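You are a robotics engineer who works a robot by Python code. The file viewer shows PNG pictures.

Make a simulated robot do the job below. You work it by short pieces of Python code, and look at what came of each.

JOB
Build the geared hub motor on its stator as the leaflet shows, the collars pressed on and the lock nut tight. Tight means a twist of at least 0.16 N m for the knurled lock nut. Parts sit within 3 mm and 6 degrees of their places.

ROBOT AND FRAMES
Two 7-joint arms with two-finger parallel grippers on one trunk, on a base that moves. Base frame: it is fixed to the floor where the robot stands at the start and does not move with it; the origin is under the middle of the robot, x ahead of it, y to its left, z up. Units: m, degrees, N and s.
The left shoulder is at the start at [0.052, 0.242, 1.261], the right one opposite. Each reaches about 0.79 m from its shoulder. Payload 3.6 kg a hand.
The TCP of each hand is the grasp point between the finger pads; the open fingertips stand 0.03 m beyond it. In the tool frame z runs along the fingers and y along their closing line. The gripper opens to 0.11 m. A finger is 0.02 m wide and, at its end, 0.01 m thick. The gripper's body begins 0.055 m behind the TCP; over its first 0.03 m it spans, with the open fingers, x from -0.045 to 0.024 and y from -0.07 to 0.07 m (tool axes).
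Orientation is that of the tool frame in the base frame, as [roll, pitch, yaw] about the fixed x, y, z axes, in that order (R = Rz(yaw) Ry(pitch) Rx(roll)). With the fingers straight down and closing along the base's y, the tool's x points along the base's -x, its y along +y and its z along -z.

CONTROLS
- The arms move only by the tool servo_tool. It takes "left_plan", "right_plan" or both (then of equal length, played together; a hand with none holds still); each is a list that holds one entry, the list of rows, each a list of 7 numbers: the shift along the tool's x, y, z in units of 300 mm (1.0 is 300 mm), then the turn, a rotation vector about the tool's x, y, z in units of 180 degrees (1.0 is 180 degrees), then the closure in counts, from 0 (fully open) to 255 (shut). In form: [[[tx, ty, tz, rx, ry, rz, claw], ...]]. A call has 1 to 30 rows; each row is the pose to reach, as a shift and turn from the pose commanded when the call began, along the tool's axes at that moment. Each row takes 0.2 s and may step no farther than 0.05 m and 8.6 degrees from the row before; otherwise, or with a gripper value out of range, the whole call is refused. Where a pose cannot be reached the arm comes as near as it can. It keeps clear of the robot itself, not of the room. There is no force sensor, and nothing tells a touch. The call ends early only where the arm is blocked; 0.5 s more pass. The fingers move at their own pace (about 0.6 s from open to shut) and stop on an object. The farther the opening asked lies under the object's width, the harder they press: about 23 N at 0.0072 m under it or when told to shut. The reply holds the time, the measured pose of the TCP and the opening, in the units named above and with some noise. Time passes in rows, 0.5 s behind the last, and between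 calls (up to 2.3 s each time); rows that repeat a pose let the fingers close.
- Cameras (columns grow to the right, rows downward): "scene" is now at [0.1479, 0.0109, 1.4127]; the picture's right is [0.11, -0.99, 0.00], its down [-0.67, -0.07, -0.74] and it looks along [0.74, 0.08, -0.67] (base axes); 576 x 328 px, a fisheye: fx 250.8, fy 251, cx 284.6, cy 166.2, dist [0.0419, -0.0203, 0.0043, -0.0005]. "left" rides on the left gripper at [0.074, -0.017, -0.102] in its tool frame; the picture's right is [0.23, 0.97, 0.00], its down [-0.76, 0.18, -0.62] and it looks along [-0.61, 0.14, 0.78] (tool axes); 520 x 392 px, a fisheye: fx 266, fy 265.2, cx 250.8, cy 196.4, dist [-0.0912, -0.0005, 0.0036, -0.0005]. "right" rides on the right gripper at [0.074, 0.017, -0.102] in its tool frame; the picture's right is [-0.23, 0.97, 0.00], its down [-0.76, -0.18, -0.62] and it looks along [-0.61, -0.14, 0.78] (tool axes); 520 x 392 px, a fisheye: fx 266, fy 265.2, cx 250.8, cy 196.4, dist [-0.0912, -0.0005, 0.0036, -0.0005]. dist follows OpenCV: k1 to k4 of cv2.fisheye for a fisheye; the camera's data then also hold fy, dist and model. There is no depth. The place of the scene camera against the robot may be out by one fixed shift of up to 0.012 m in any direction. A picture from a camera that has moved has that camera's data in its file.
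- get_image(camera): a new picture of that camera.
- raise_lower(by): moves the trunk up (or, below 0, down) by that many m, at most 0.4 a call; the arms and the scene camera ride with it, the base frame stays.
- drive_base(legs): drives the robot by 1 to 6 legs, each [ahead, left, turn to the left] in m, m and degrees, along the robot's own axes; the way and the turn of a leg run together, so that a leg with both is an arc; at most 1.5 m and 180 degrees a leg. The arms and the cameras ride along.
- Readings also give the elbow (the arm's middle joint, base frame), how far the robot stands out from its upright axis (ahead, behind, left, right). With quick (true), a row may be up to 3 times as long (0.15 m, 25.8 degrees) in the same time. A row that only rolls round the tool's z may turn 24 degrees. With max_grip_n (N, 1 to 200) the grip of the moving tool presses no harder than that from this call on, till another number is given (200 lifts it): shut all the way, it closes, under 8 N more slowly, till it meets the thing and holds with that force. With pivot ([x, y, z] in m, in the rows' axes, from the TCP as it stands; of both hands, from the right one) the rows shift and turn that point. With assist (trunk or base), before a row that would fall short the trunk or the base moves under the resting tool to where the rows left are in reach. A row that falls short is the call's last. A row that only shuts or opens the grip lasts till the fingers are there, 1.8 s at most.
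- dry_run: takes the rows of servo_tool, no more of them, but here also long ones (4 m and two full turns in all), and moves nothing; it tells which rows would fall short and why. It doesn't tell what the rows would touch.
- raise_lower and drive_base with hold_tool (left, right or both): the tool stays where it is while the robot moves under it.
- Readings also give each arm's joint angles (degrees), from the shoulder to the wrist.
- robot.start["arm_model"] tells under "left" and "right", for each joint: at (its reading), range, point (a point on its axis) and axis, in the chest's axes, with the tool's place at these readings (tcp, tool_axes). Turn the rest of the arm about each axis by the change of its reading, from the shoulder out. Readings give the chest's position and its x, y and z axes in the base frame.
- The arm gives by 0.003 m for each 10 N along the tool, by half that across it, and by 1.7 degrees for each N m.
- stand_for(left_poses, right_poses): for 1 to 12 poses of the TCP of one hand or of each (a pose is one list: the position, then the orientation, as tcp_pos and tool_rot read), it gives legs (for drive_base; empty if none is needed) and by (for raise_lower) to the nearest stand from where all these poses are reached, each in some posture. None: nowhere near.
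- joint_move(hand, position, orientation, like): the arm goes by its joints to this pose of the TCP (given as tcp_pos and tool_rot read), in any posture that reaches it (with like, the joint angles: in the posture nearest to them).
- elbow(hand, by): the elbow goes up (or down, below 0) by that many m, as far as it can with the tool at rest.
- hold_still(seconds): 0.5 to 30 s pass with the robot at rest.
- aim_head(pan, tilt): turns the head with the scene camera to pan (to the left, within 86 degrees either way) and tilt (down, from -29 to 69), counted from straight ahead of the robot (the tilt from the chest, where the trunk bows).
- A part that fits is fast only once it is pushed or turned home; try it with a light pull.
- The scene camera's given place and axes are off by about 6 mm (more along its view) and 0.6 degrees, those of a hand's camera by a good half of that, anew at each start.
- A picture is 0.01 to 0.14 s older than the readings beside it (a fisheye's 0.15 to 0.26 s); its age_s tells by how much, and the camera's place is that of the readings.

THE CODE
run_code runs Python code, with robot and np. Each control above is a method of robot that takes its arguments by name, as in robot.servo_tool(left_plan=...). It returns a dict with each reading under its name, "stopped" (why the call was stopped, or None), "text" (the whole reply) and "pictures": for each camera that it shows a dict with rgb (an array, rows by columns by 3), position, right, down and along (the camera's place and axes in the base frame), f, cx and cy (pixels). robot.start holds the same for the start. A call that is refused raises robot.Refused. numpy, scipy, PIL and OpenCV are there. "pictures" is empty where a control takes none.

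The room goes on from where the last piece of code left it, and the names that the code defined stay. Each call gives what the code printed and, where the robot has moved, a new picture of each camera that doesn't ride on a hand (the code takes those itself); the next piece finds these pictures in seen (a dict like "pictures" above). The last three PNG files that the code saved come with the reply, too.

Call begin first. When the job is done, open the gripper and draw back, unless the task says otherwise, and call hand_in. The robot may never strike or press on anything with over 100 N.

Request:
begin()

```text
The code runs in /workdir/runs/start0.
time_s: 0.0
left_tcp_pos: [0.407, 0.337, 1.2683]
left_tool_rot: [179.9, -0.1, -179.9]
left_finger_gap: 0.11
left_joint angles: [134.1, 61.8, -103.0, 103.7, 163.9, -135.6, 94.0]
left_elbow: [0.1871, 0.5023, 1.3685]
right_tcp_pos: [0.4637, -0.1002, 1.3055]
right_tool_rot: [180.0, 0.0, -180.0]
right_finger_gap: 0.1101
right_joint angles: [134.1, 21.0, -104.5, 81.0, -94.9, 119.2, -163.1]
right_elbow: [0.2887, -0.3263, 1.4422]
trunk travel left (down, up): [-0.376, 0.387]
robot x, y, heading: [-0.0017, 0.0005, 0.0]
stands out: [0.519, 0.27, 0.574, 0.399]
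chest position: [0.0329, 0.0006, 1.2635]
chest axes: [[0.9961, 0.0, -0.0884], [0.0, 1.0, -0.0001], [0.0884, 0.0001, 0.9961]]
head pan, tilt: [6.4, 42.0]
at 0 s; pictures: scene
```

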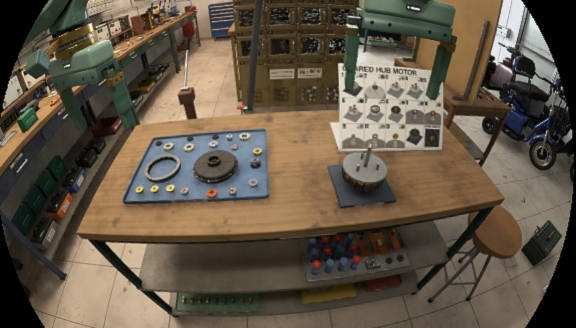

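```python
import pprint
s=robot.start
for k,v in s.items():
    if k not in('pictures','text'): print(k, v)
print({k:(v if k!='rgb' else v.shape) for k,v in s['pictures']['scene'].items()})
from PIL import Image
def save(p,name,scale=2,crop=None):
    im=Image.fromarray(p['rgb'] if isinstance(p,dict) else p)
    if crop: im=im.crop(crop)
    im=im.resize((int(im.width*scale),int(im.height*scale)),Image.LANCZOS); im.save(name)
save(s['pictures']['scene'],'scene.png',3)
for c in('left','right'):
    r=robot.get_image(camera=c); print(r['text']); print({k:(v if k!='rgb' else v.shape) for k,v in r['pictures'][c].items()}); save(r['pictures'][c],c+'.png')
```

```text
stopped None
time_s 0.0
left_tcp_pos [0.407, 0.337, 1.2683]
left_tool_rot [179.9, -0.1, -179.9]
left_finger_gap 0.11
left_joint angles [134.1, 61.8, -103.0, 103.7, 163.9, -135.6, 94.0]
left_elbow [0.1871, 0.5023, 1.3685]
right_tcp_pos [0.4637, -0.1002, 1.3055]
right_tool_rot [180.0, 0.0, -180.0]
right_finger_gap 0.1101
right_joint angles [134.1, 21.0, -104.5, 81.0, -94.9, 119.2, -163.1]
right_elbow [0.2887, -0.3263, 1.4422]
trunk travel left (down, up) [-0.376, 0.387]
robot x, y, heading [-0.0017, 0.0005, 0.0]
stands out [0.519, 0.27, 0.574, 0.399]
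chest position [0.0329, 0.0006, 1.2635]
chest axes [[0.9961, 0.0, -0.0884], [0.0, 1.0, -0.0001], [0.0884, 0.0001, 0.9961]]
head pan, tilt [6.4, 42.0]
arm_model {'left': {'at': [134.12, 61.82, -103.01, 103.73, 163.86, -135.57, 94.03], 'range': [[-66.0, 170.0], [-23.0, 147.0], [-147.0, 147.0], [2.0, 144.0], [-164.0, 164.0], [-164.0, 164.0], [-172.0, 172.0]], 'point': [[0.0194, 0.1735, 0.0002], [0.0194, 0.2416, 0.0003], [0.0511, 0.3241, 0.031], [0.1477, 0.5032, 0.1156], [0.2244, 0.4645, 0.1598], [0.3557, 0.3359, 0.2276], [0.3606, 0.336, 0.1728]], 'axis': [[0.0, -1.0, -0.0001], [-0.6964, -0.0001, 0.7176], [-0.3389, -0.8814, -0.329], [0.5361, 0.1064, -0.8374], [-0.6706, 0.6562, -0.3459], [-0.9048, 0.0599, 0.4217], [-0.0886, -0.0001, 0.9961]], 'slides': [False, False, False, False, False, False, False], 'tcp': [0.3726, 0.336, 0.0383], 'tool_axes': [[-0.9961, -0.0011, -0.0886], [-0.0011, 1.0, 0.0], [0.0886, 0.0001, -0.9961]]}, 'right': {'at': [134.11, 21.02, -104.52, 81.01, -94.92, 119.22, -163.11], 'range': [[-66.0, 170.0], [-23.0, 147.0], [-147.0, 147.0], [2.0, 144.0], [-164.0, 164.0], [-164.0, 164.0], [-172.0, 172.0]], 'point': [[0.0194, -0.1738, 0.0002], [0.0194, -0.2419, 0.0002], [0.0821, -0.2754, 0.061], [0.2408, -0.3275, 0.2048], [0.3063, -0.2648, 0.2383], [0.4088, -0.101, 0.2702], [0.4137, -0.101, 0.2154]], 'axis': [[0.0, -1.0, -0.0001], [0.6964, 0.0001, -0.7176], [0.6699, -0.3588, 0.65], [-0.6097, 0.2339, 0.7574], [0.5233, 0.8365, 0.1629], [-0.2067, 0.8286, -0.5203], [0.0883, 0.0002, -0.9961]], 'slides': [False, False, False, False, False, False, False], 'tcp': [0.4256, -0.101, 0.0809], 'tool_axes': [[-0.9961, -0.0003, -0.0883], [-0.0004, 1.0, 0.0002], [0.0883, 0.0002, -0.9961]]}}
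{'position': array([0.1479, 0.0109, 1.4127]), 'right': array([ 1.110e-01, -9.938e-01,  1.000e-04]), 'down': array([-0.6652, -0.0743, -0.743 ]), 'along': array([ 0.7384,  0.0824, -0.6693]), 'f': 250.8, 'cx': 284.6, 'cy': 166.2, 'fy': 251.0, 'dist': array([ 0.0419, -0.0203,  0.0043, -0.0005]), 'model': 'fisheye', 'age_s': 0.231, 'rgb': (328, 576, 3)}
taken
{'position': array([0.3331, 0.3185, 1.3682]), 'right': array([-2.278e-01,  9.737e-01, -9.000e-04]), 'down': array([0.7623, 0.179 , 0.6219]), 'along': array([ 0.6058,  0.141 , -0.7831]), 'f': 266.0, 'cx': 250.8, 'cy': 196.4, 'fy': 265.2, 'dist': array([-0.0912, -0.0005,  0.0036, -0.0005]), 'model': 'fisheye', 'age_s': 0.161, 'rgb': (392, 520, 3)}
taken
{'position': array([ 0.3887, -0.0828,  1.4061]), 'right': array([2.265e-01, 9.740e-01, 2.000e-04]), 'down': array([ 0.7617, -0.1773,  0.6232]), 'along': array([ 0.607 , -0.141 , -0.7821]), 'f': 266.0, 'cx': 250.8, 'cy': 196.4, 'fy': 265.2, 'dist': array([-0.0912, -0.0005,  0.0036, -0.0005]), 'model': 'fisheye', 'age_s': 0.213, 'rgb': (392, 520, 3)}
at 0 s; pictures: scene.png, left.png, right.png
```

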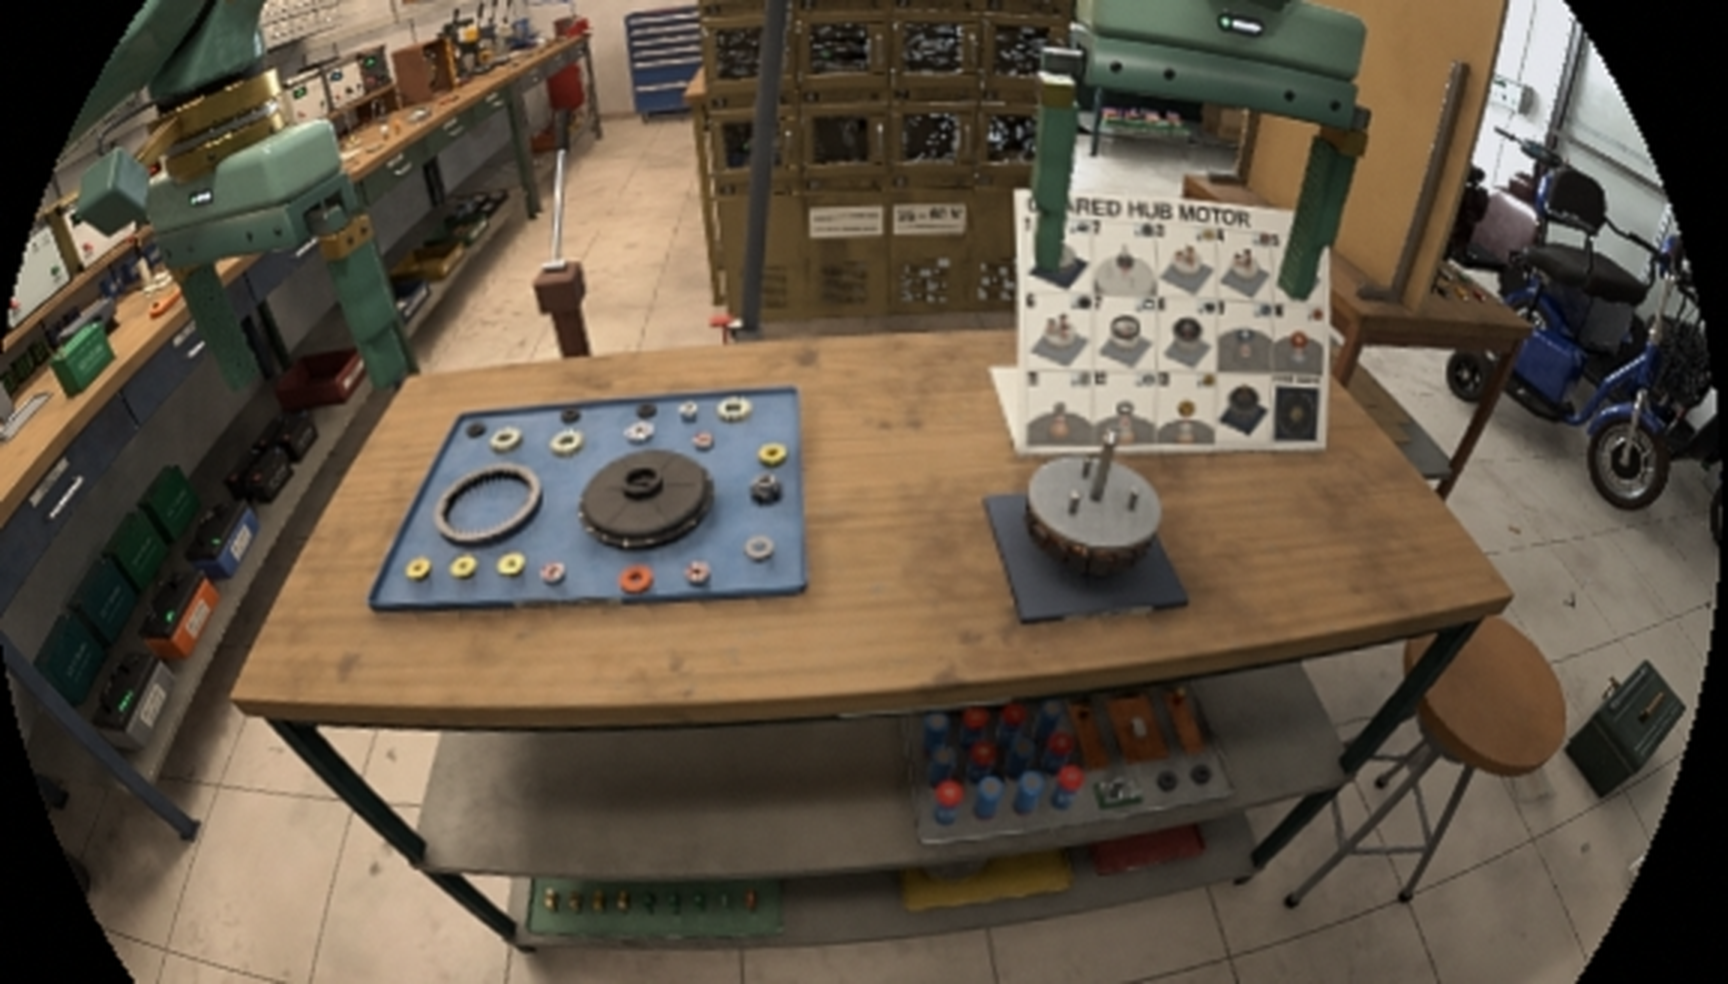

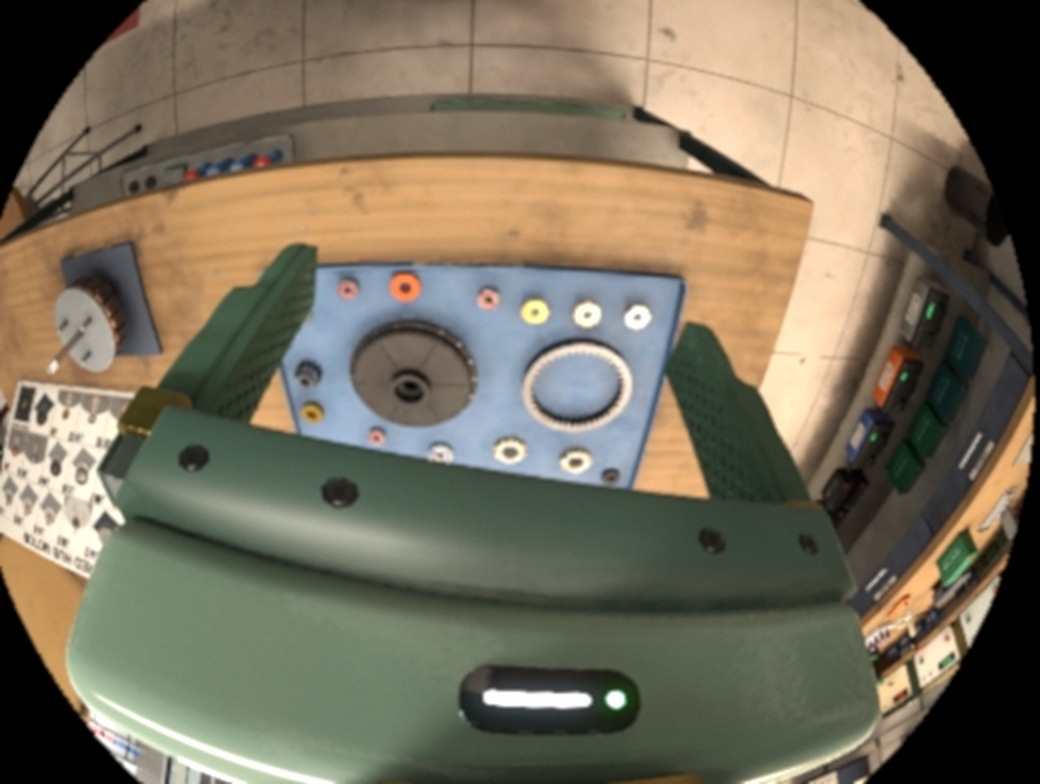

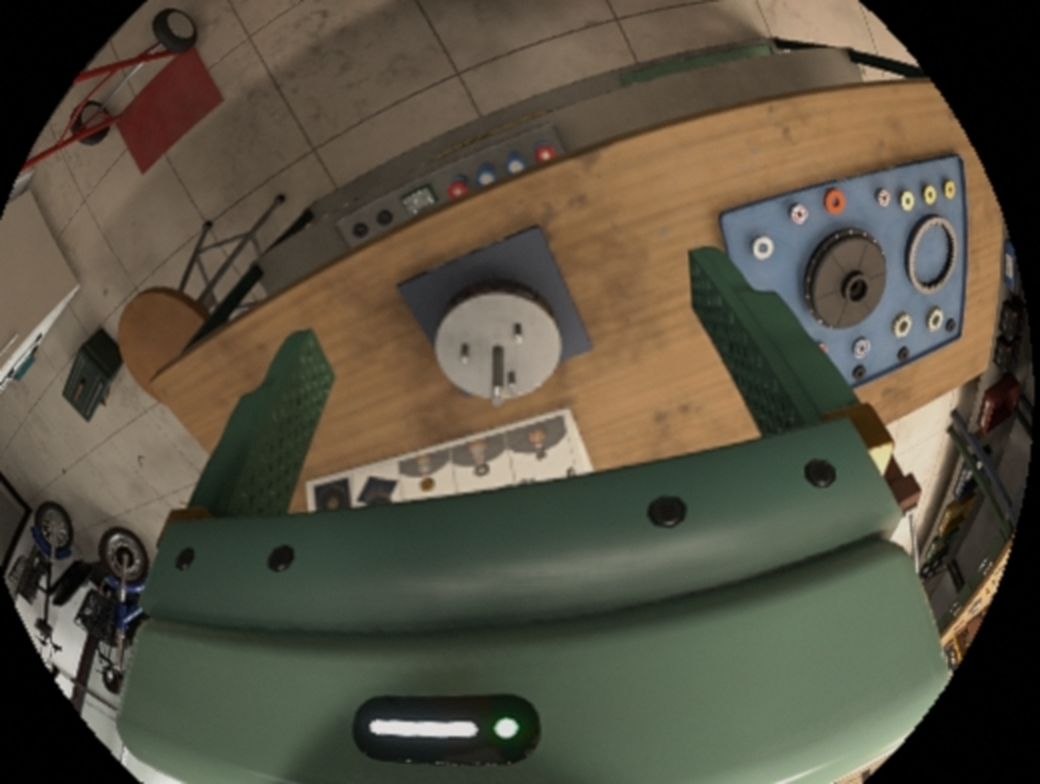

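```python
import cv2, time
from scipy.spatial.transform import Rotation as Rot
np.set_printoptions(precision=4,suppress=True,linewidth=160)
def ray(p,u,v):
    x=(u-p['cx'])/p['f']; y=(v-p['cy'])/p['fy']; td=np.hypot(x,y); k=p['dist']; t=td
    for _ in range(20):
        t2=t*t; f=t*(1+k[0]*t2+k[1]*t2**2+k[2]*t2**3+k[3]*t2**4)-td
        t-=f/(1+3*k[0]*t2+5*k[1]*t2**2+7*k[2]*t2**3+9*k[3]*t2**4)
    s=np.sin(t)/max(td,1e-12)
    d=x*s*np.array(p['right'])+y*s*np.array(p['down'])+np.cos(t)*np.array(p['along'])
    return d/np.linalg.norm(d)
def proj(p,P):
    P=np.asarray(P,float); d=P-np.array(p['position'])
    x=d@np.array(p['right']); y=d@np.array(p['down']); z=d@np.array(p['along'])
    r=np.hypot(x,y); t=np.arctan2(r,z); k=p['dist']; t2=t*t
    td=t*(1+k[0]*t2+k[1]*t2**2+k[2]*t2**3+k[3]*t2**4); s=td/np.maximum(r,1e-12)
    return np.stack([p['cx']+p['f']*x*s,p['cy']+p['fy']*y*s],-1)
def onz(p,u,v,z):
    d=ray(p,u,v); o=np.array(p['position']); return o+d*(z-o[2])/d[2]
def tri(obs):
    A=np.zeros((3,3));b=np.zeros(3)
    for p,u,v in obs:
        d=ray(p,u,v); M=np.eye(3)-np.outer(d,d); A+=M; b+=M@np.array(p['position'])
    X=np.linalg.solve(A,b); return X,[np.round(proj(p,X)-[u,v],1).tolist() for p,u,v in obs]
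S0=robot.start['pictures']['scene']
L0=robot.get_image(camera='left')['pictures']['left']; R0=robot.get_image(camera='right')['pictures']['right']
def px(u,v,s): return ((u+.5)/s-.5,(v+.5)/s-.5)
print('red',tri([(S0,*px(636,578,3)),(L0,*px(404,287,2)),(R0,*px(835,201,2))]))
print('shaft top',tri([(S0,*px(1111,436,3)),(L0,*px(52,368,2)),(R0,*px(498,399,2))]))
print('table corner',tri([(S0,*px(234,700,3)),(L0,*px(811,202,2))]))
print('plate corner',tri([(S0,*px(1022,618,3)),(L0,*px(132,243,2)),(R0,*px(541,227,2))]))
print('leaflet BL',tri([(S0,*px(1015,451,3)),(R0,*px(569,409,2))]))
print('leaflet BR',tri([(S0,*px(1326,447,3)),(R0,*px(306,480,2))]))
print('leaflet TL',tri([(S0,*px(1015,190,3)),(L0,*px(92,578,2))]))
print('tray corner',tri([(S0,*px(371,603,3)),(L0,*px(684,279,2)),(R0,*px(961,157,2))]))
save(S0,'a.png',6,(320,50,460,210))
```

```text
red (array([0.5936, 0.2748, 0.8869]), [[-0.9, -0.3], [-0.4, 0.4], [-0.9, -0.4]])
shaft top (array([ 0.6891, -0.158 ,  1.0225]), [[-0.2, -0.3], [0.1, 0.7], [-0.8, -1.2]])
table corner (array([0.3763, 0.687 , 0.8597]), [[-0.7, 0.3], [-0.9, 0.4]])
plate corner (array([ 0.5872, -0.0896,  0.8814]), [[-1.4, 0.7], [-0.7, 1.0], [-1.2, -0.0]])
leaflet BL (array([ 0.8463, -0.0991,  0.8751]), [[-0.1, -0.1], [-0.2, -0.1]])
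leaflet BR (array([ 0.8791, -0.5066,  0.8997]), [[-0.7, -0.0], [-0.8, 0.1]])
leaflet TL (array([ 0.8707, -0.0651,  1.1788]), [[0.0, -0.3], [0.1, -0.3]])
tray corner (array([0.515 , 0.5541, 0.8886]), [[-1.4, -0.3], [-1.1, 1.3], [-0.9, -1.0]])
at 0 s; pictures: a.png
```

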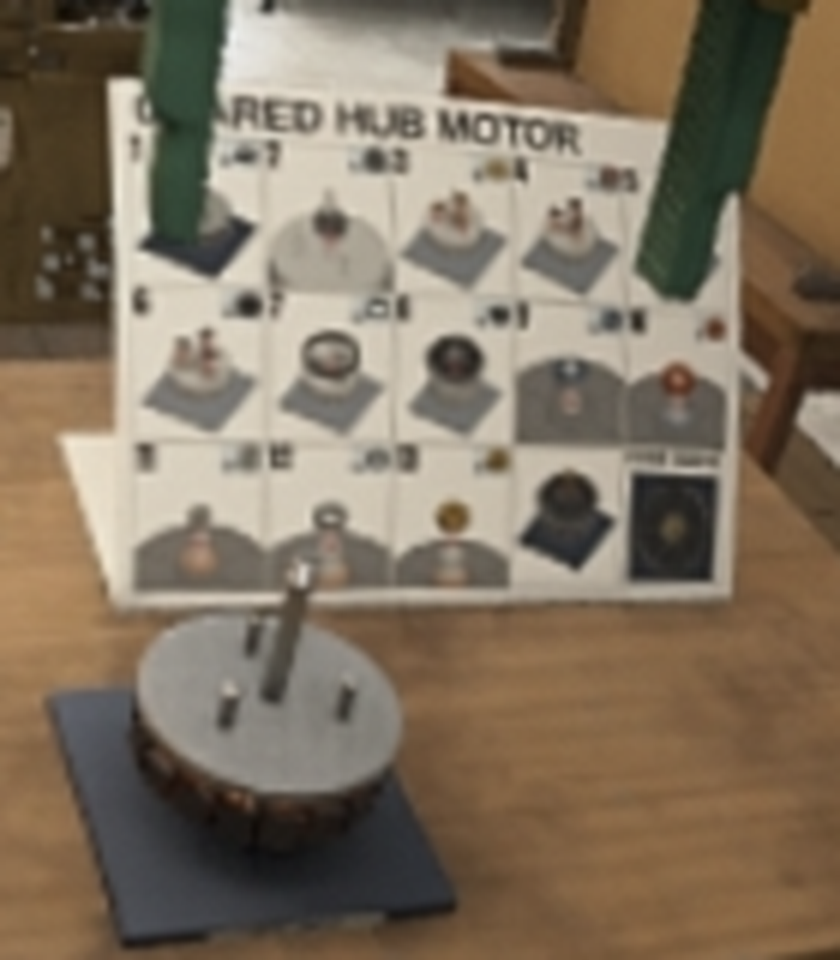

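```python
from scipy.spatial.transform import Slerp
def RPY(r,p,y): return Rot.from_euler('xyz',[r,p,y],degrees=True)
DOWN=RPY(180,0,180)
def ori(yaw=0,pitch=0,roll=0):
    # yaw about z; pitch>0 tips the fingers toward +x (before yaw)
    return Rot.from_euler('z',yaw,degrees=True)*Rot.from_euler('y',-pitch,degrees=True)*Rot.from_euler('x',roll,degrees=True)*DOWN
CMD={}; CLAW={'left':0,'right':0}; LAST=dict(robot.start)
def meas(h,r=None):
    r=r or LAST
    return np.array(r[h+'_tcp_pos'],float),RPY(*r[h+'_tool_rot'])
def sync(h): CMD[h]=meas(h)
for h in('left','right'): sync(h)
def rows_to(h,wps,claw=None,step=0.04,astep=7.5,hold=0):
    p0,R0_=CMD[h]; rows=[]; poses=[]; p,R=p0,R0_
    c=CLAW[h] if claw is None else claw
    for (q,Q) in wps:
        q=np.array(q,float); Q=Q if Q is not None else R
        rv=(R.inv()*Q).as_rotvec()
        n=max(1,int(np.ceil(max(np.linalg.norm(q-p)/step,np.degrees(np.linalg.norm(rv))/astep)-1e-9)))
        for i in range(1,n+1): poses.append((p+(q-p)*i/n,R*Rot.from_rotvec(rv*i/n)))
        p,R=q,Q
    poses+= [poses[-1]]*hold
    return poses,c
def torows(h,poses,c):
    p0,R0_=CMD[h]
    return [list(map(float,np.r_[R0_.inv().apply(q-p0)/0.3,(R0_.inv()*Q).as_rotvec()/np.pi,c])) for q,Q in poses]
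def status(h):
    p,R=meas(h); q,Q=CMD[h]
    return f"{h} pos {p} err(mm) {np.round((p-q)*1000,1)} roterr {np.round(np.degrees((R*Q.inv()).as_rotvec()),1)} gap {LAST[h+'_finger_gap']} J {LAST[h+'_joint angles']} t {LAST['time_s']}"
def path(h,wps,claw=None,step=0.04,astep=7.5,hold=0,verbose=True,**kw):
    global LAST
    poses,c=rows_to(h,wps,claw,step,astep,hold)
    while poses:
        ch,poses=poses[:30],poses[30:]
        r=robot.servo_tool(**{h+'_plan':[torows(h,ch,c)]},**kw); LAST=r; CLAW[h]=c
        CMD[h]=ch[-1]
        if r['stopped']:
            print('STOPPED',r['stopped']); print(r['text']); sync(h); return False
    if verbose: print(status(h))
    return True
def move(h,p,R=None,**kw): return path(h,[(p,R)],**kw)
def dry(h,wps,**kw):
    poses,c=rows_to(h,wps,None,kw.get('step',0.2),kw.get('astep',30))
    r=robot.dry_run(**{h+'_plan':[torows(h,poses,c)]}); return r['text']
def pic(c):
    return robot.get_image(camera=c)['pictures'][c]
print(dry('right',[([0.66,-0.297,1.16],ori(0,50))]))
```

```text
every row is in reach
at 0 s; pictures: scene
```

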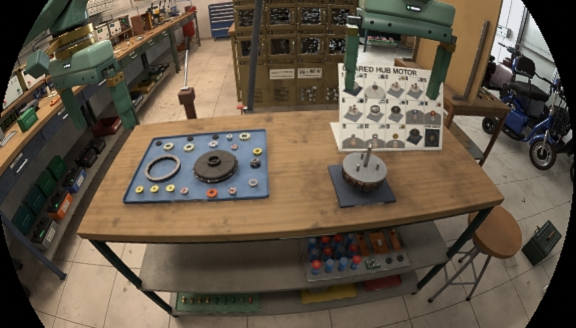

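```python
move('right',[0.66,-0.297,1.15],ori(0,55))
A1=pic('right')
def save(p,name,scale=2,crop=None,rot=False):
    im=Image.fromarray(p['rgb'] if isinstance(p,dict) else p)
    if crop: im=im.crop(crop)
    im=im.resize((int(im.width*scale),int(im.height*scale)),Image.BICUBIC)
    if rot: im=im.rotate(180)
    im.save(name)
save(A1,'a.png',3)
```

```text
right pos [ 0.6595 -0.2977  1.1488] err(mm) [-0.5 -0.7 -1.2] roterr [0.1 0.2 0.2] gap 0.1101 J [106.5, 50.2, -107.0, 92.8, -145.1, 53.3, -129.8] t 2.1
at 2 s; pictures: scene, a.png
```

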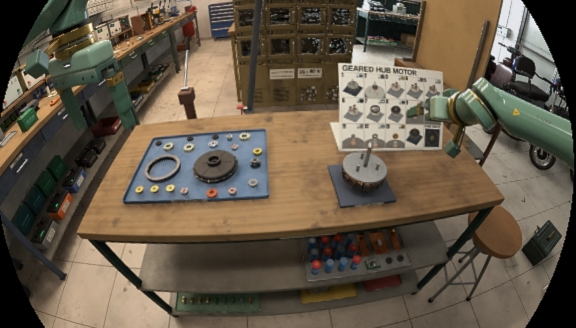

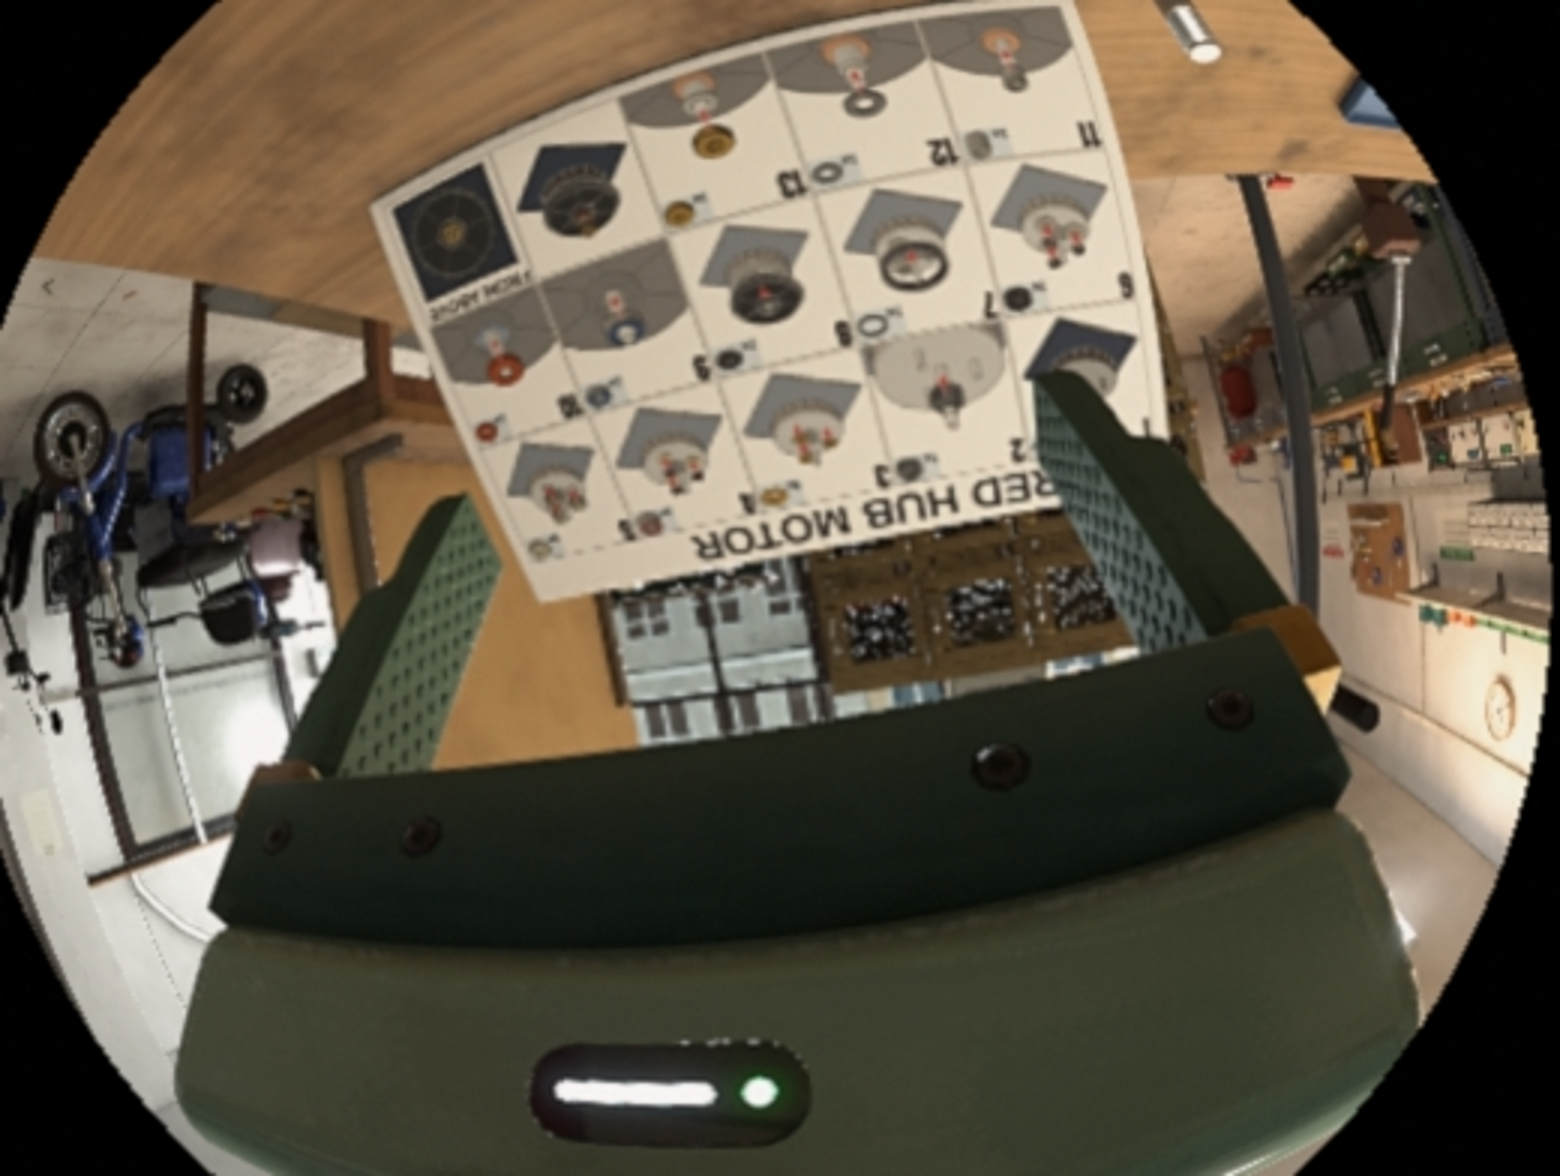

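```python
S1=seen['scene']
BL=tri([(S0,*px(1015,451,3)),(R0,*px(569,409,2)),(A1,*px(1068,-2,3))]);print(BL)
BR=tri([(S0,*px(1326,447,3)),(R0,*px(306,480,2)),(A1,*px(370,207,3))]);print(BR)
TR=tri([(S1,442.5,71),(A1,*px(540,602,3))]);print(TR)
print('shaft',tri([(S0,*px(1111,436,3)),(L0,*px(52,368,2)),(R0,*px(498,399,2)),(A1,*px(1205,52,3))]))
save(S1,'a.png',6,(320,50,460,210))
```

```text
(array([ 0.8472, -0.0993,  0.8782]), [[0.1, -0.9], [-0.1, 0.9], [-0.3, -2.7]])
(array([ 0.8711, -0.4998,  0.9079]), [[-0.7, -0.6], [-0.9, 0.1], [-0.4, -1.0]])
(array([ 1.0411, -0.4952,  1.1501]), [[0.4, -0.0], [0.7, -0.5]])
shaft (array([ 0.6866, -0.1558,  1.0278]), [[-0.5, -1.4], [-0.7, 1.4], [0.0, -0.6], [-2.2, -6.8]])
at 2 s; pictures: a.png
```

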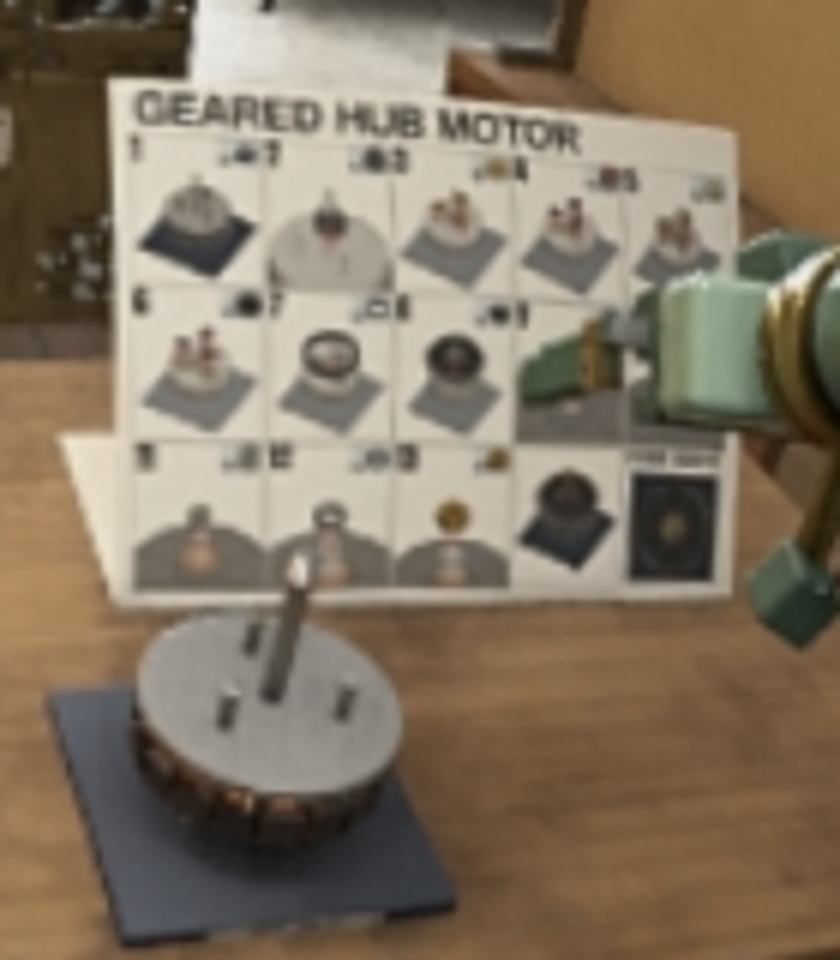

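```python
for u,v in[(234,700),(600,712),(900,697),(1200,660),(1510,596),(410,378),(900,337)]:
    print(onz(S0,*px(u,v,3),0.878))
print(LAST['stands out'])
for tgt in ([0.8,-0.3,1.12],[0.85,-0.3,1.15],[0.9,-0.3,1.15]):
    print(tgt,dry('right',[(tgt,ori(0,50))]))
print(robot.stand_for(right_poses=[[0.9,-0.3,1.15,*ori(0,50).as_euler('xyz',degrees=True)],[0.69,-0.16,0.96,180,0,180],[0.6,0.3,0.9,180,0,180]]))
```

```text
[0.3704 0.6622 0.878 ]
[0.4473 0.2611 0.878 ]
[0.4971 0.0118 0.878 ]
[ 0.555  -0.2617  0.878 ]
[ 0.6547 -0.7127  0.878 ]
[0.9346 0.7709 0.878 ]
[1.0885 0.0511 0.878 ]
[0.691, 0.27, 0.573, 0.537]
[0.8, -0.3, 1.12] right hand would fall short: row 1 (row 1: joint 7 at its end (1 is at the shoulder); short by 0.011 m and 0.0 degrees; the last pose is in reach with the trunk moved by -0.05 m; with assist the robot looks for a place from which the rows are in reach)
[0.85, -0.3, 1.15] right hand would fall short: row 1 (row 1: joint 7 at its end (1 is at the shoulder); short by 0.059 m and 1.0 degrees; no clear posture reaches the last pose from here; it does with the base 0.1 m ahead and 0.0 to the left; with assist the robot looks for a place from which the rows are in reach)
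[0.9, -0.3, 1.15] right hand would fall short: row 2 (row 2: joint 7 at its end (1 is at the shoulder); short by 0.108 m and 3.0 degrees; no clear posture reaches the last pose from here; it does with the base 0.2 m ahead and 0.0 to the left; with assist the robot looks for a place from which the rows are in reach)
{'stopped': None, 'text': 'legs: [[0.15, 0.075, 0.0], [0.0, 0.0, 30.0]]\nby: -0.1', 'legs': [[0.15, 0.075, 0.0], [0.0, 0.0, 30.0]], 'by': -0.1, 'pictures': {}}
at 2 s; pictures: scene
```

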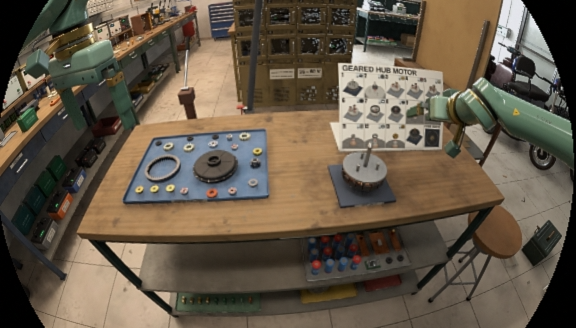

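```python
r=robot.aim_head(pan=0,tilt=69); print(r['text']); LAST=r
D=pic('scene'); save(D,'a.png',2.5)
```

```text
time_s: 3.4
left_tcp_pos: [0.4068, 0.3367, 1.2685]
left_tool_rot: [179.9, -0.1, -179.9]
left_finger_gap: 0.11
left_joint angles: [134.2, 61.8, -103.1, 103.8, 163.9, -135.6, 94.1]
left_elbow: [0.1885, 0.5019, 1.3628]
right_tcp_pos: [0.6596, -0.2975, 1.1487]
right_tool_rot: [179.8, 54.9, -180.0]
right_finger_gap: 0.1101
right_joint angles: [106.5, 50.2, -107.0, 92.8, -145.3, 53.4, -129.7]
right_elbow: [0.2689, -0.4608, 1.2956]
trunk travel left (down, up): [-0.376, 0.387]
robot x, y, heading: [-0.0017, 0.0005, 0.0]
stands out: [0.691, 0.27, 0.573, 0.536]
chest position: [0.0329, 0.0004, 1.2635]
chest axes: [[0.9961, 0.0, -0.0885], [0.0, 1.0, 0.0], [0.0885, 0.0, 0.9961]]
head pan, tilt: [0.0, 68.7]
at 3 s; pictures: scene, a.png
```

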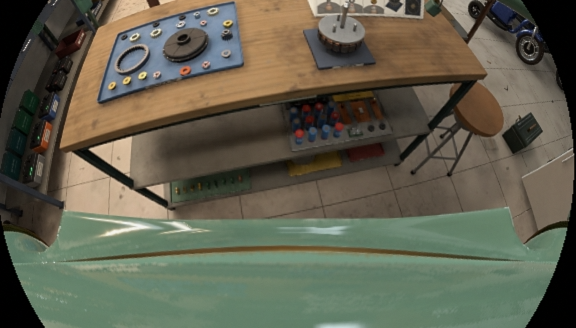

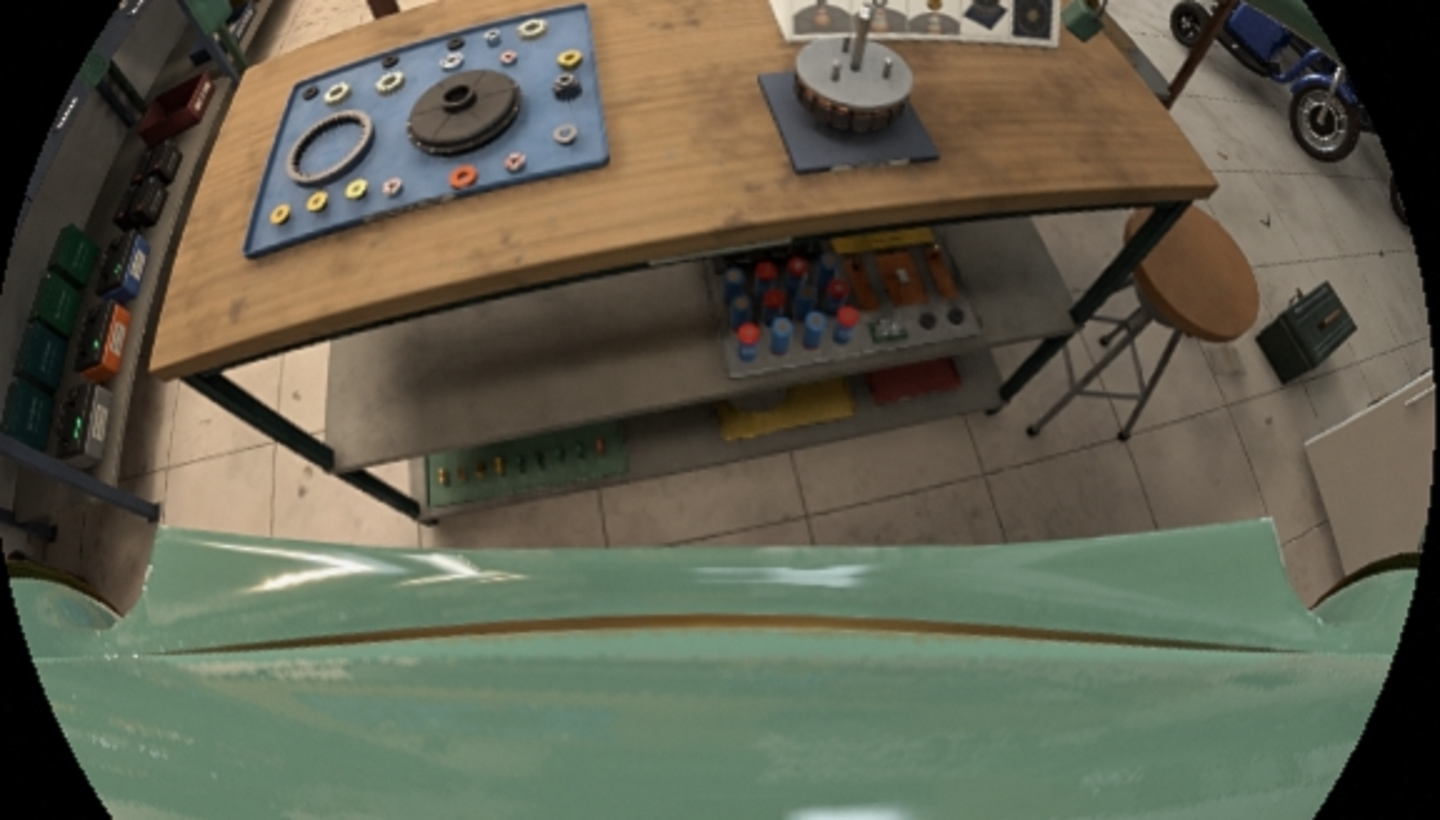

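```python
print(dry('left',[([0.40,0.337,1.25],ori(0,-30))]))
move('left',[0.40,0.337,1.25],ori(0,-30))
B=pic('left'); save(B,'a.png',2.5)
r=robot.aim_head(pan=0,tilt=45); LAST=r
```

```text
left hand would fall short: row 1 (row 1: joint 5 at its end (1 is at the shoulder); short by 0.017 m and 26.0 degrees; another posture of the arm reaches the last pose; with assist the robot looks for a place from which the rows are in reach)
left pos [0.4067 0.3374 1.2655] err(mm) [ 6.7  0.4 15.5] roterr [ -0.1 -26.5   0.2] gap 0.11 J [152.7, 55.4, -130.2, 101.3, 164.3, -121.0, 78.1] t 4.5
at 6 s; pictures: scene, a.png
```

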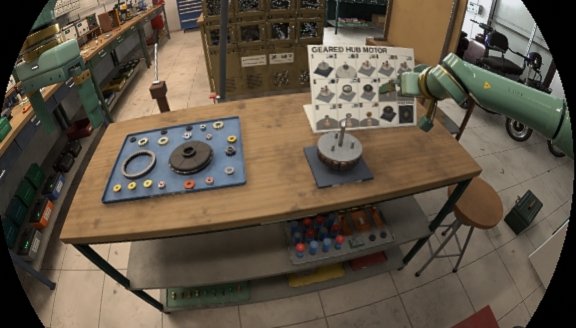

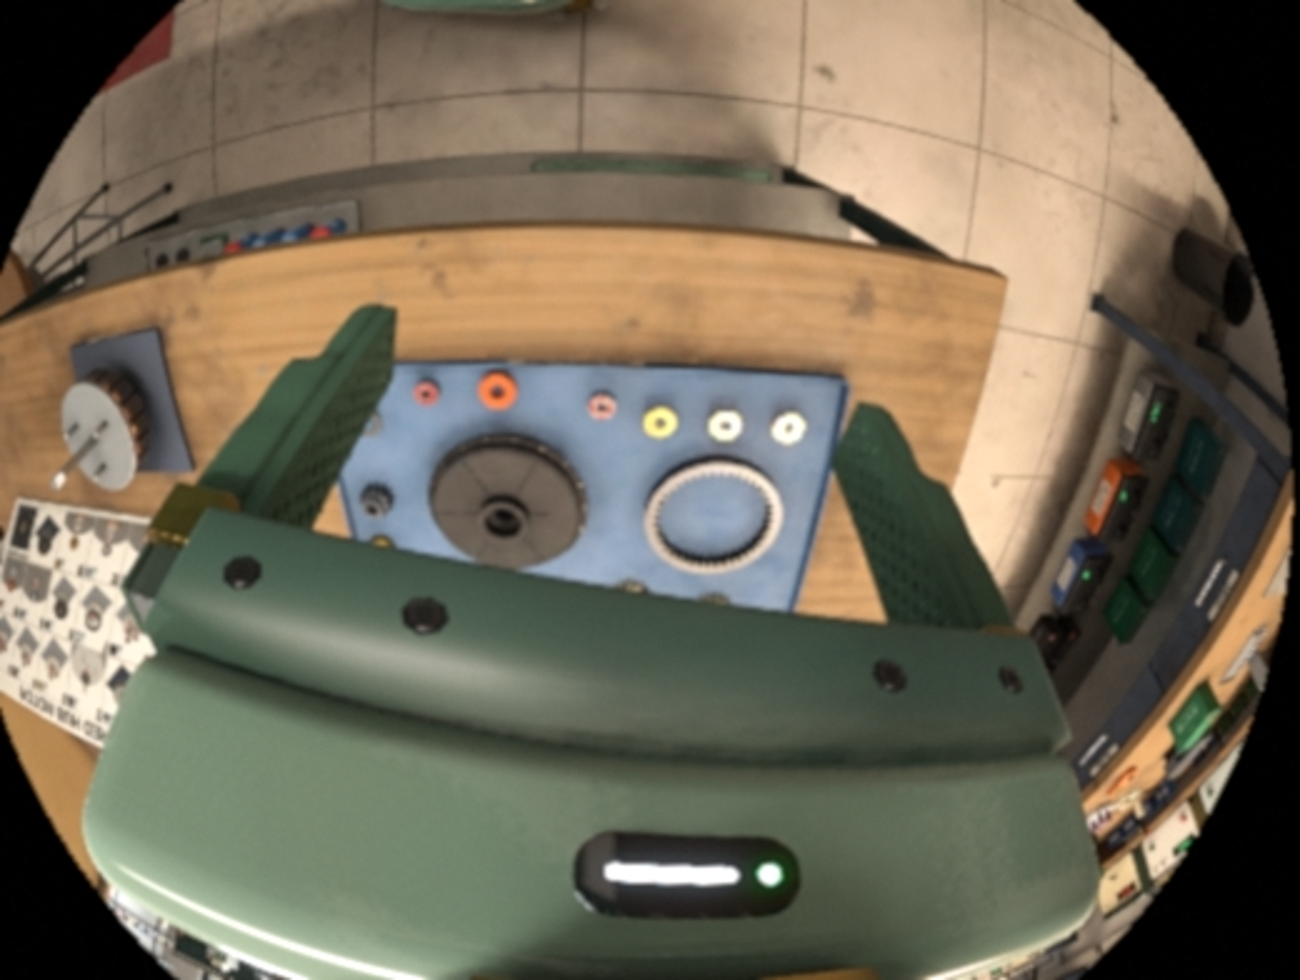

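```python
for z in (0.05,0.15,0.25): print([onz(B,*px(u,v,2.5),z) for u,v in[(390,5),(480,13),(590,8)]])
sync('left')
r=robot.servo_tool(left_plan=[[[0,0,0,0,0,0,0]]]); print(r['text']); print([k for k in r]); LAST=r
```

```text
[array([ 0.1707, -0.1976,  0.05  ]), array([0.1855, 0.0032, 0.05  ]), array([0.1445, 0.2158, 0.05  ])]
[array([ 0.1834, -0.1584,  0.15  ]), array([0.1971, 0.0272, 0.15  ]), array([0.1592, 0.2237, 0.15  ])]
[array([ 0.1961, -0.1192,  0.25  ]), array([0.2087, 0.0512, 0.25  ]), array([0.1739, 0.2316, 0.25  ])]
time_s: 6.7
left_tcp_pos: [0.4055, 0.3364, 1.267]
left_tool_rot: [-179.9, -3.5, -179.8]
left_finger_gap: 0.11
left_joint angles: [153.9, 54.9, -132.2, 101.5, 164.0, -119.5, 76.7]
left_elbow: [0.1673, 0.485, 1.4197]
right_tcp_pos: [0.6593, -0.2978, 1.1489]
right_tool_rot: [179.7, 54.9, -180.0]
right_finger_gap: 0.1101
right_joint angles: [106.4, 50.1, -107.0, 92.8, -145.4, 53.3, -129.6]
right_elbow: [0.2739, -0.4643, 1.2975]
left joints allow a turn about the tool's z of: [250.0, -100.0]
trunk travel left (down, up): [-0.376, 0.387]
robot x, y, heading: [-0.0017, 0.0005, 0.0]
stands out: [0.691, 0.27, 0.562, 0.536]
chest position: [0.0316, 0.0002, 1.2648]
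chest axes: [[0.9962, 0.0, -0.0876], [0.0, 1.0, 0.0001], [0.0876, -0.0001, 0.9962]]
head pan, tilt: [0.0, 45.1]
['stopped', 'text', 'time_s', 'left_tcp_pos', 'left_tool_rot', 'left_finger_gap', 'left_joint angles', 'left_elbow', 'right_tcp_pos', 'right_tool_rot', 'right_finger_gap', 'right_joint angles', 'right_elbow', "left joints allow a turn about the tool's z of", 'trunk travel left (down, up)', 'robot x, y, heading', 'stands out', 'chest position', 'chest axes', 'head pan, tilt', 'pictures']
at 7 s; pictures: scene
```

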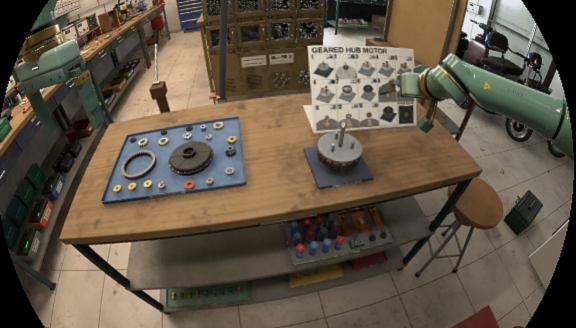

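```python
def path(h,wps,claw=None,step=0.04,astep=7.5,hold=0,verbose=True,**kw):
    global LAST
    poses,c=rows_to(h,wps,claw,step,astep,hold)
    while poses:
        ch,poses=poses[:30],poses[30:]
        r=robot.servo_tool(**{h+'_plan':[torows(h,ch,c)]},**kw); LAST=r; CLAW[h]=c
        CMD[h]=ch[-1]
        first=r['text'].split('time_s')[0].strip()
        extra=[l for l in r['text'].split('\n') if l.split(':')[0] not in KNOWN and 'allow a turn' not in l]
        p,R=meas(h)
        if extra: print('NOTE',extra)
        if r['stopped'] or any('short' in e for e in extra) or np.linalg.norm(p-CMD[h][0])>0.025 or (R*CMD[h][1].inv()).magnitude()>0.08:
            print('STOPPED/SHORT',r['stopped']); print(status(h)); sync(h); return False
    if verbose: print(status(h))
    return True
KNOWN=set(robot.start.keys())
move('right',[0.56,-0.3,1.2],ori(0,55))
def base(legs,**kw):
    global LAST
    r=robot.drive_base(legs=legs,**kw); LAST=r; sync('left'); sync('right')
    print(r['stopped'],r['robot x, y, heading'],r['chest position'],r['stands out']); return r
def trunk(by,**kw):
    global LAST
    r=robot.raise_lower(by=by,**kw); LAST=r; sync('left'); sync('right')
    print(r['stopped'],r['chest position'],r['chest axes'],r['stands out'],r['trunk travel left (down, up)']); return r
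r=base([[0,0,11.7],[0.16,-0.1,0]]); print(r['text'])
```

```text
right pos [ 0.5589 -0.3022  1.2004] err(mm) [-1.1 -2.2  0.4] roterr [0.1 0.1 0.2] gap 0.1101 J [117.0, 64.3, -107.0, 117.8, -148.1, 68.5, -131.6] t 8.5
None [0.1735, -0.0646, 11.6] [0.2079, -0.0605, 1.2635] [0.59, 0.309, 0.562, 0.582]
time_s: 11.6
left_tcp_pos: [0.5065, 0.3459, 1.2657]
left_tool_rot: [-179.9, -3.8, -168.1]
left_finger_gap: 0.11
left_joint angles: [153.9, 54.9, -132.2, 101.5, 164.0, -119.6, 76.8]
left_elbow: [0.2463, 0.4399, 1.4176]
right_tcp_pos: [0.784, -0.2485, 1.2008]
right_tool_rot: [179.8, 54.9, -168.5]
right_finger_gap: 0.1101
right_joint angles: [117.1, 64.4, -107.0, 117.9, -148.0, 68.6, -131.7]
right_elbow: [0.4787, -0.524, 1.311]
trunk travel left (down, up): [-0.377, 0.386]
robot x, y, heading: [0.1735, -0.0646, 11.6]
stands out: [0.59, 0.309, 0.562, 0.582]
chest position: [0.2079, -0.0605, 1.2635]
chest axes: [[0.9756, 0.2009, -0.0884], [-0.2016, 0.9795, 0.0002], [0.0866, 0.0176, 0.9961]]
head pan, tilt: [0.0, 45.1]
at 12 s; pictures: scene
```

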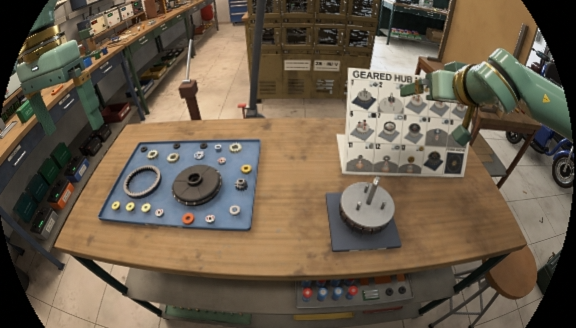

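```python
move('right',[0.76,-0.29,1.19],ori(0,50))
A2=pic('right'); save(A2,'a.png',3)
```

```text
right pos [ 0.7591 -0.2904  1.1884] err(mm) [-0.9 -0.4 -1.6] roterr [ 0.3 -0.   0.3] gap 0.1101 J [119.9, 67.8, -109.0, 122.0, -150.8, 82.2, -129.8] t 12.6
at 13 s; pictures: scene, a.png
```

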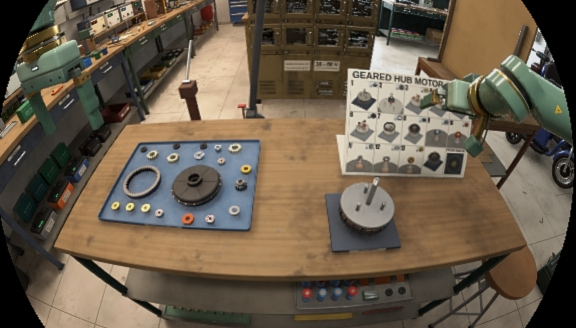

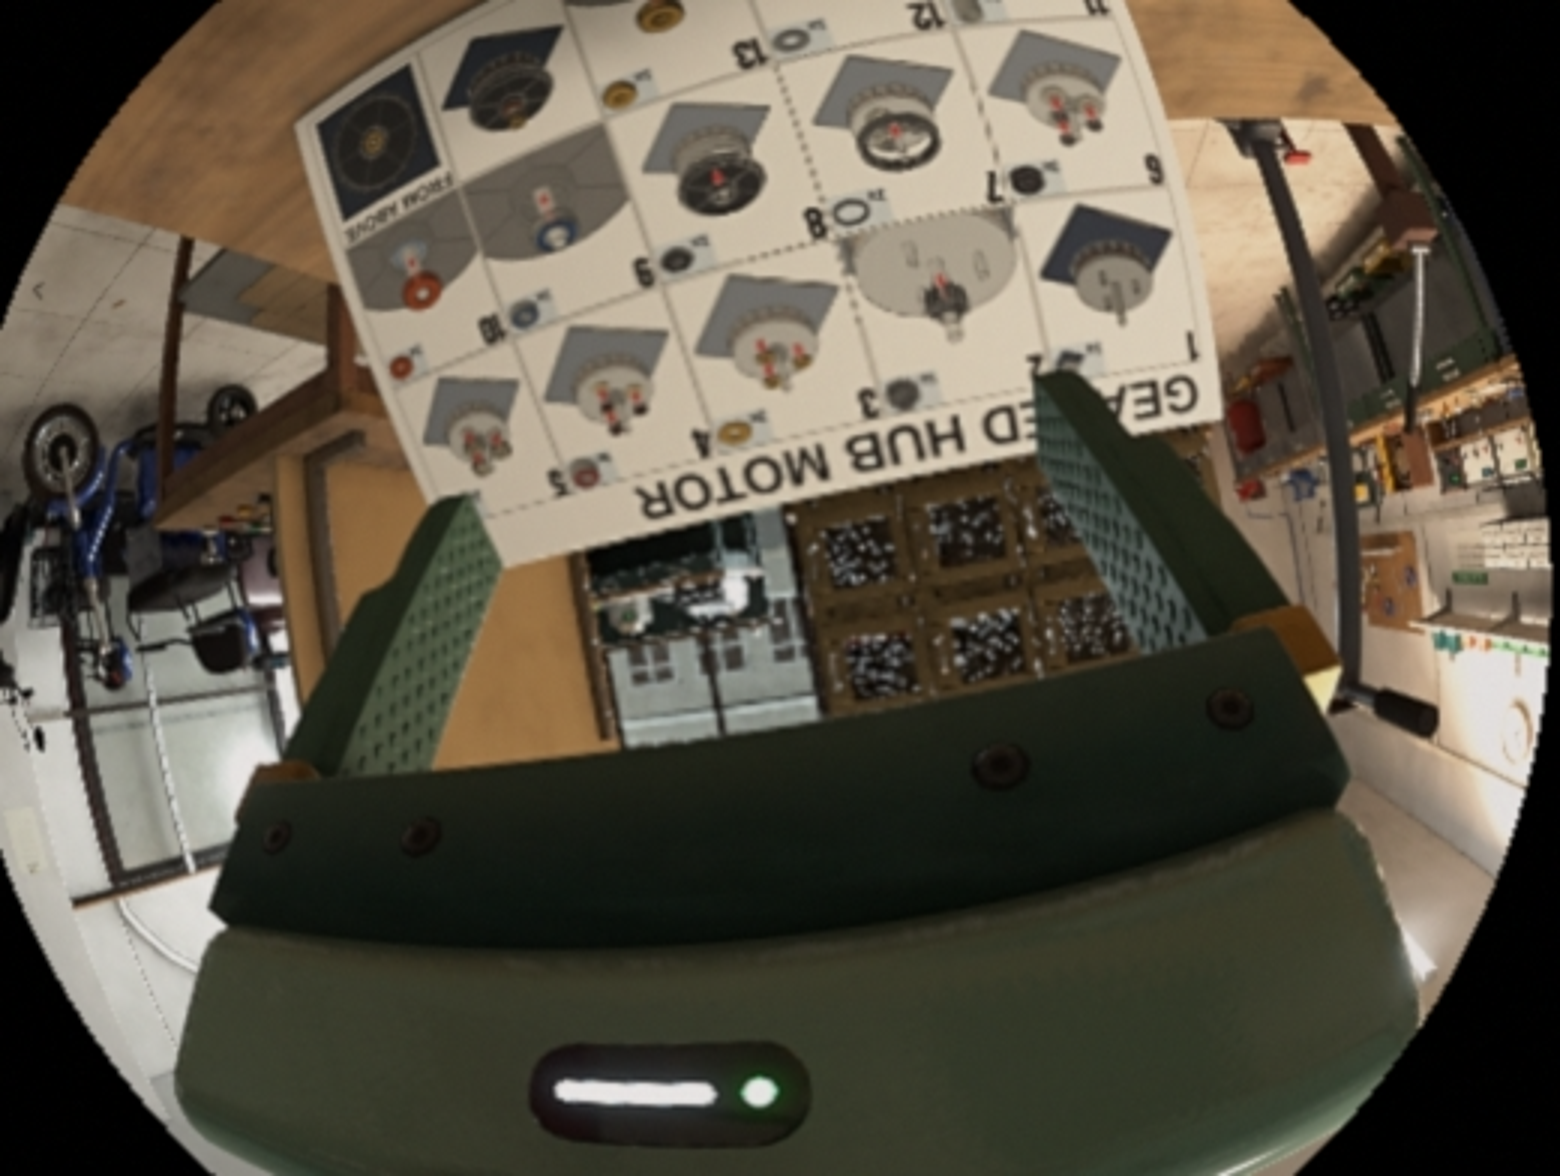

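```python
S2=seen['scene']
TL=tri([(S0,*px(1015,190,3)),(A2,*px(1221,420,3)),(S2,348.5,68.5)]);print(TL)
TR=tri([(S1,442.5,71),(A1,*px(540,602,3)),(A2,*px(503,568,3))]);print(TR)
BR=tri([(S0,*px(1326,447,3)),(R0,*px(306,480,2)),(A1,*px(370,207,3)),(A2,*px(294,127,3)),(S2,464,178)]);print(BR)
BL=tri([(S0,*px(1015,451,3)),(R0,*px(569,409,2)),(S2,342,175)]);print(BL)
```

```text
(array([ 0.9828, -0.0784,  1.1429]), [[0.5, -0.4], [0.1, -1.4], [-0.3, -0.3]])
(array([ 1.0406, -0.486 ,  1.1482]), [[-1.7, 0.0], [4.4, -2.1], [-8.5, 4.2]])
(array([ 0.8731, -0.5022,  0.9064]), [[-0.5, -0.5], [-1.1, 0.3], [-0.8, -0.8], [-1.1, -0.2], [-1.1, -0.6]])
(array([ 0.8385, -0.1   ,  0.8796]), [[0.4, 0.3], [-0.8, -1.1], [-0.8, -1.6]])
at 13 s; pictures: none, as the robot has not moved
```

```python
LB=np.array([0.843,-0.099,0.878]); LU=np.array([0.14,0.02,0.265]); LR=np.array([0.057,-0.415,0.0])
LN=np.cross(LR,LU); LN/=np.linalg.norm(LN); 
if LN[0]>0: LN=-LN
print(LN)
def rect(p,u0,u1,v0,v1,ppm=3500):
    W=int((u1-u0)*np.linalg.norm(LR)*ppm); H=int((v1-v0)*np.linalg.norm(LU)*ppm)
    U,V=np.meshgrid(np.linspace(u0,u1,W),np.linspace(v1,v0,H))
    P=LB+U[...,None]*LR+V[...,None]*LU
    m=proj(p,P).astype(np.float32)
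    return cv2.remap(p['rgb'],m[...,0],m[...,1],cv2.INTER_CUBIC)
def leafpose(u,v,pitch,off=0.05,up=0.03):
    R=ori(8,pitch); tip=LB+u*LR+v*LU+LN*off+up*LU/np.linalg.norm(LU)
    return tip-R.apply([0,0,0.03]),R
LP=[]
for u in(0.2,0.5,0.8):
    print(dry('right',[leafpose(u,0.75,45)]))
```

```text
[-0.874  -0.12    0.4708]
every row is in reach
every row is in reach
right hand would fall short: row 2 (row 2: joint 7 at its end (1 is at the shoulder); short by 0.024 m and 1.0 degrees; another posture of the arm reaches the last pose; with assist the robot looks for a place from which the rows are in reach)
at 13 s; pictures: scene
```

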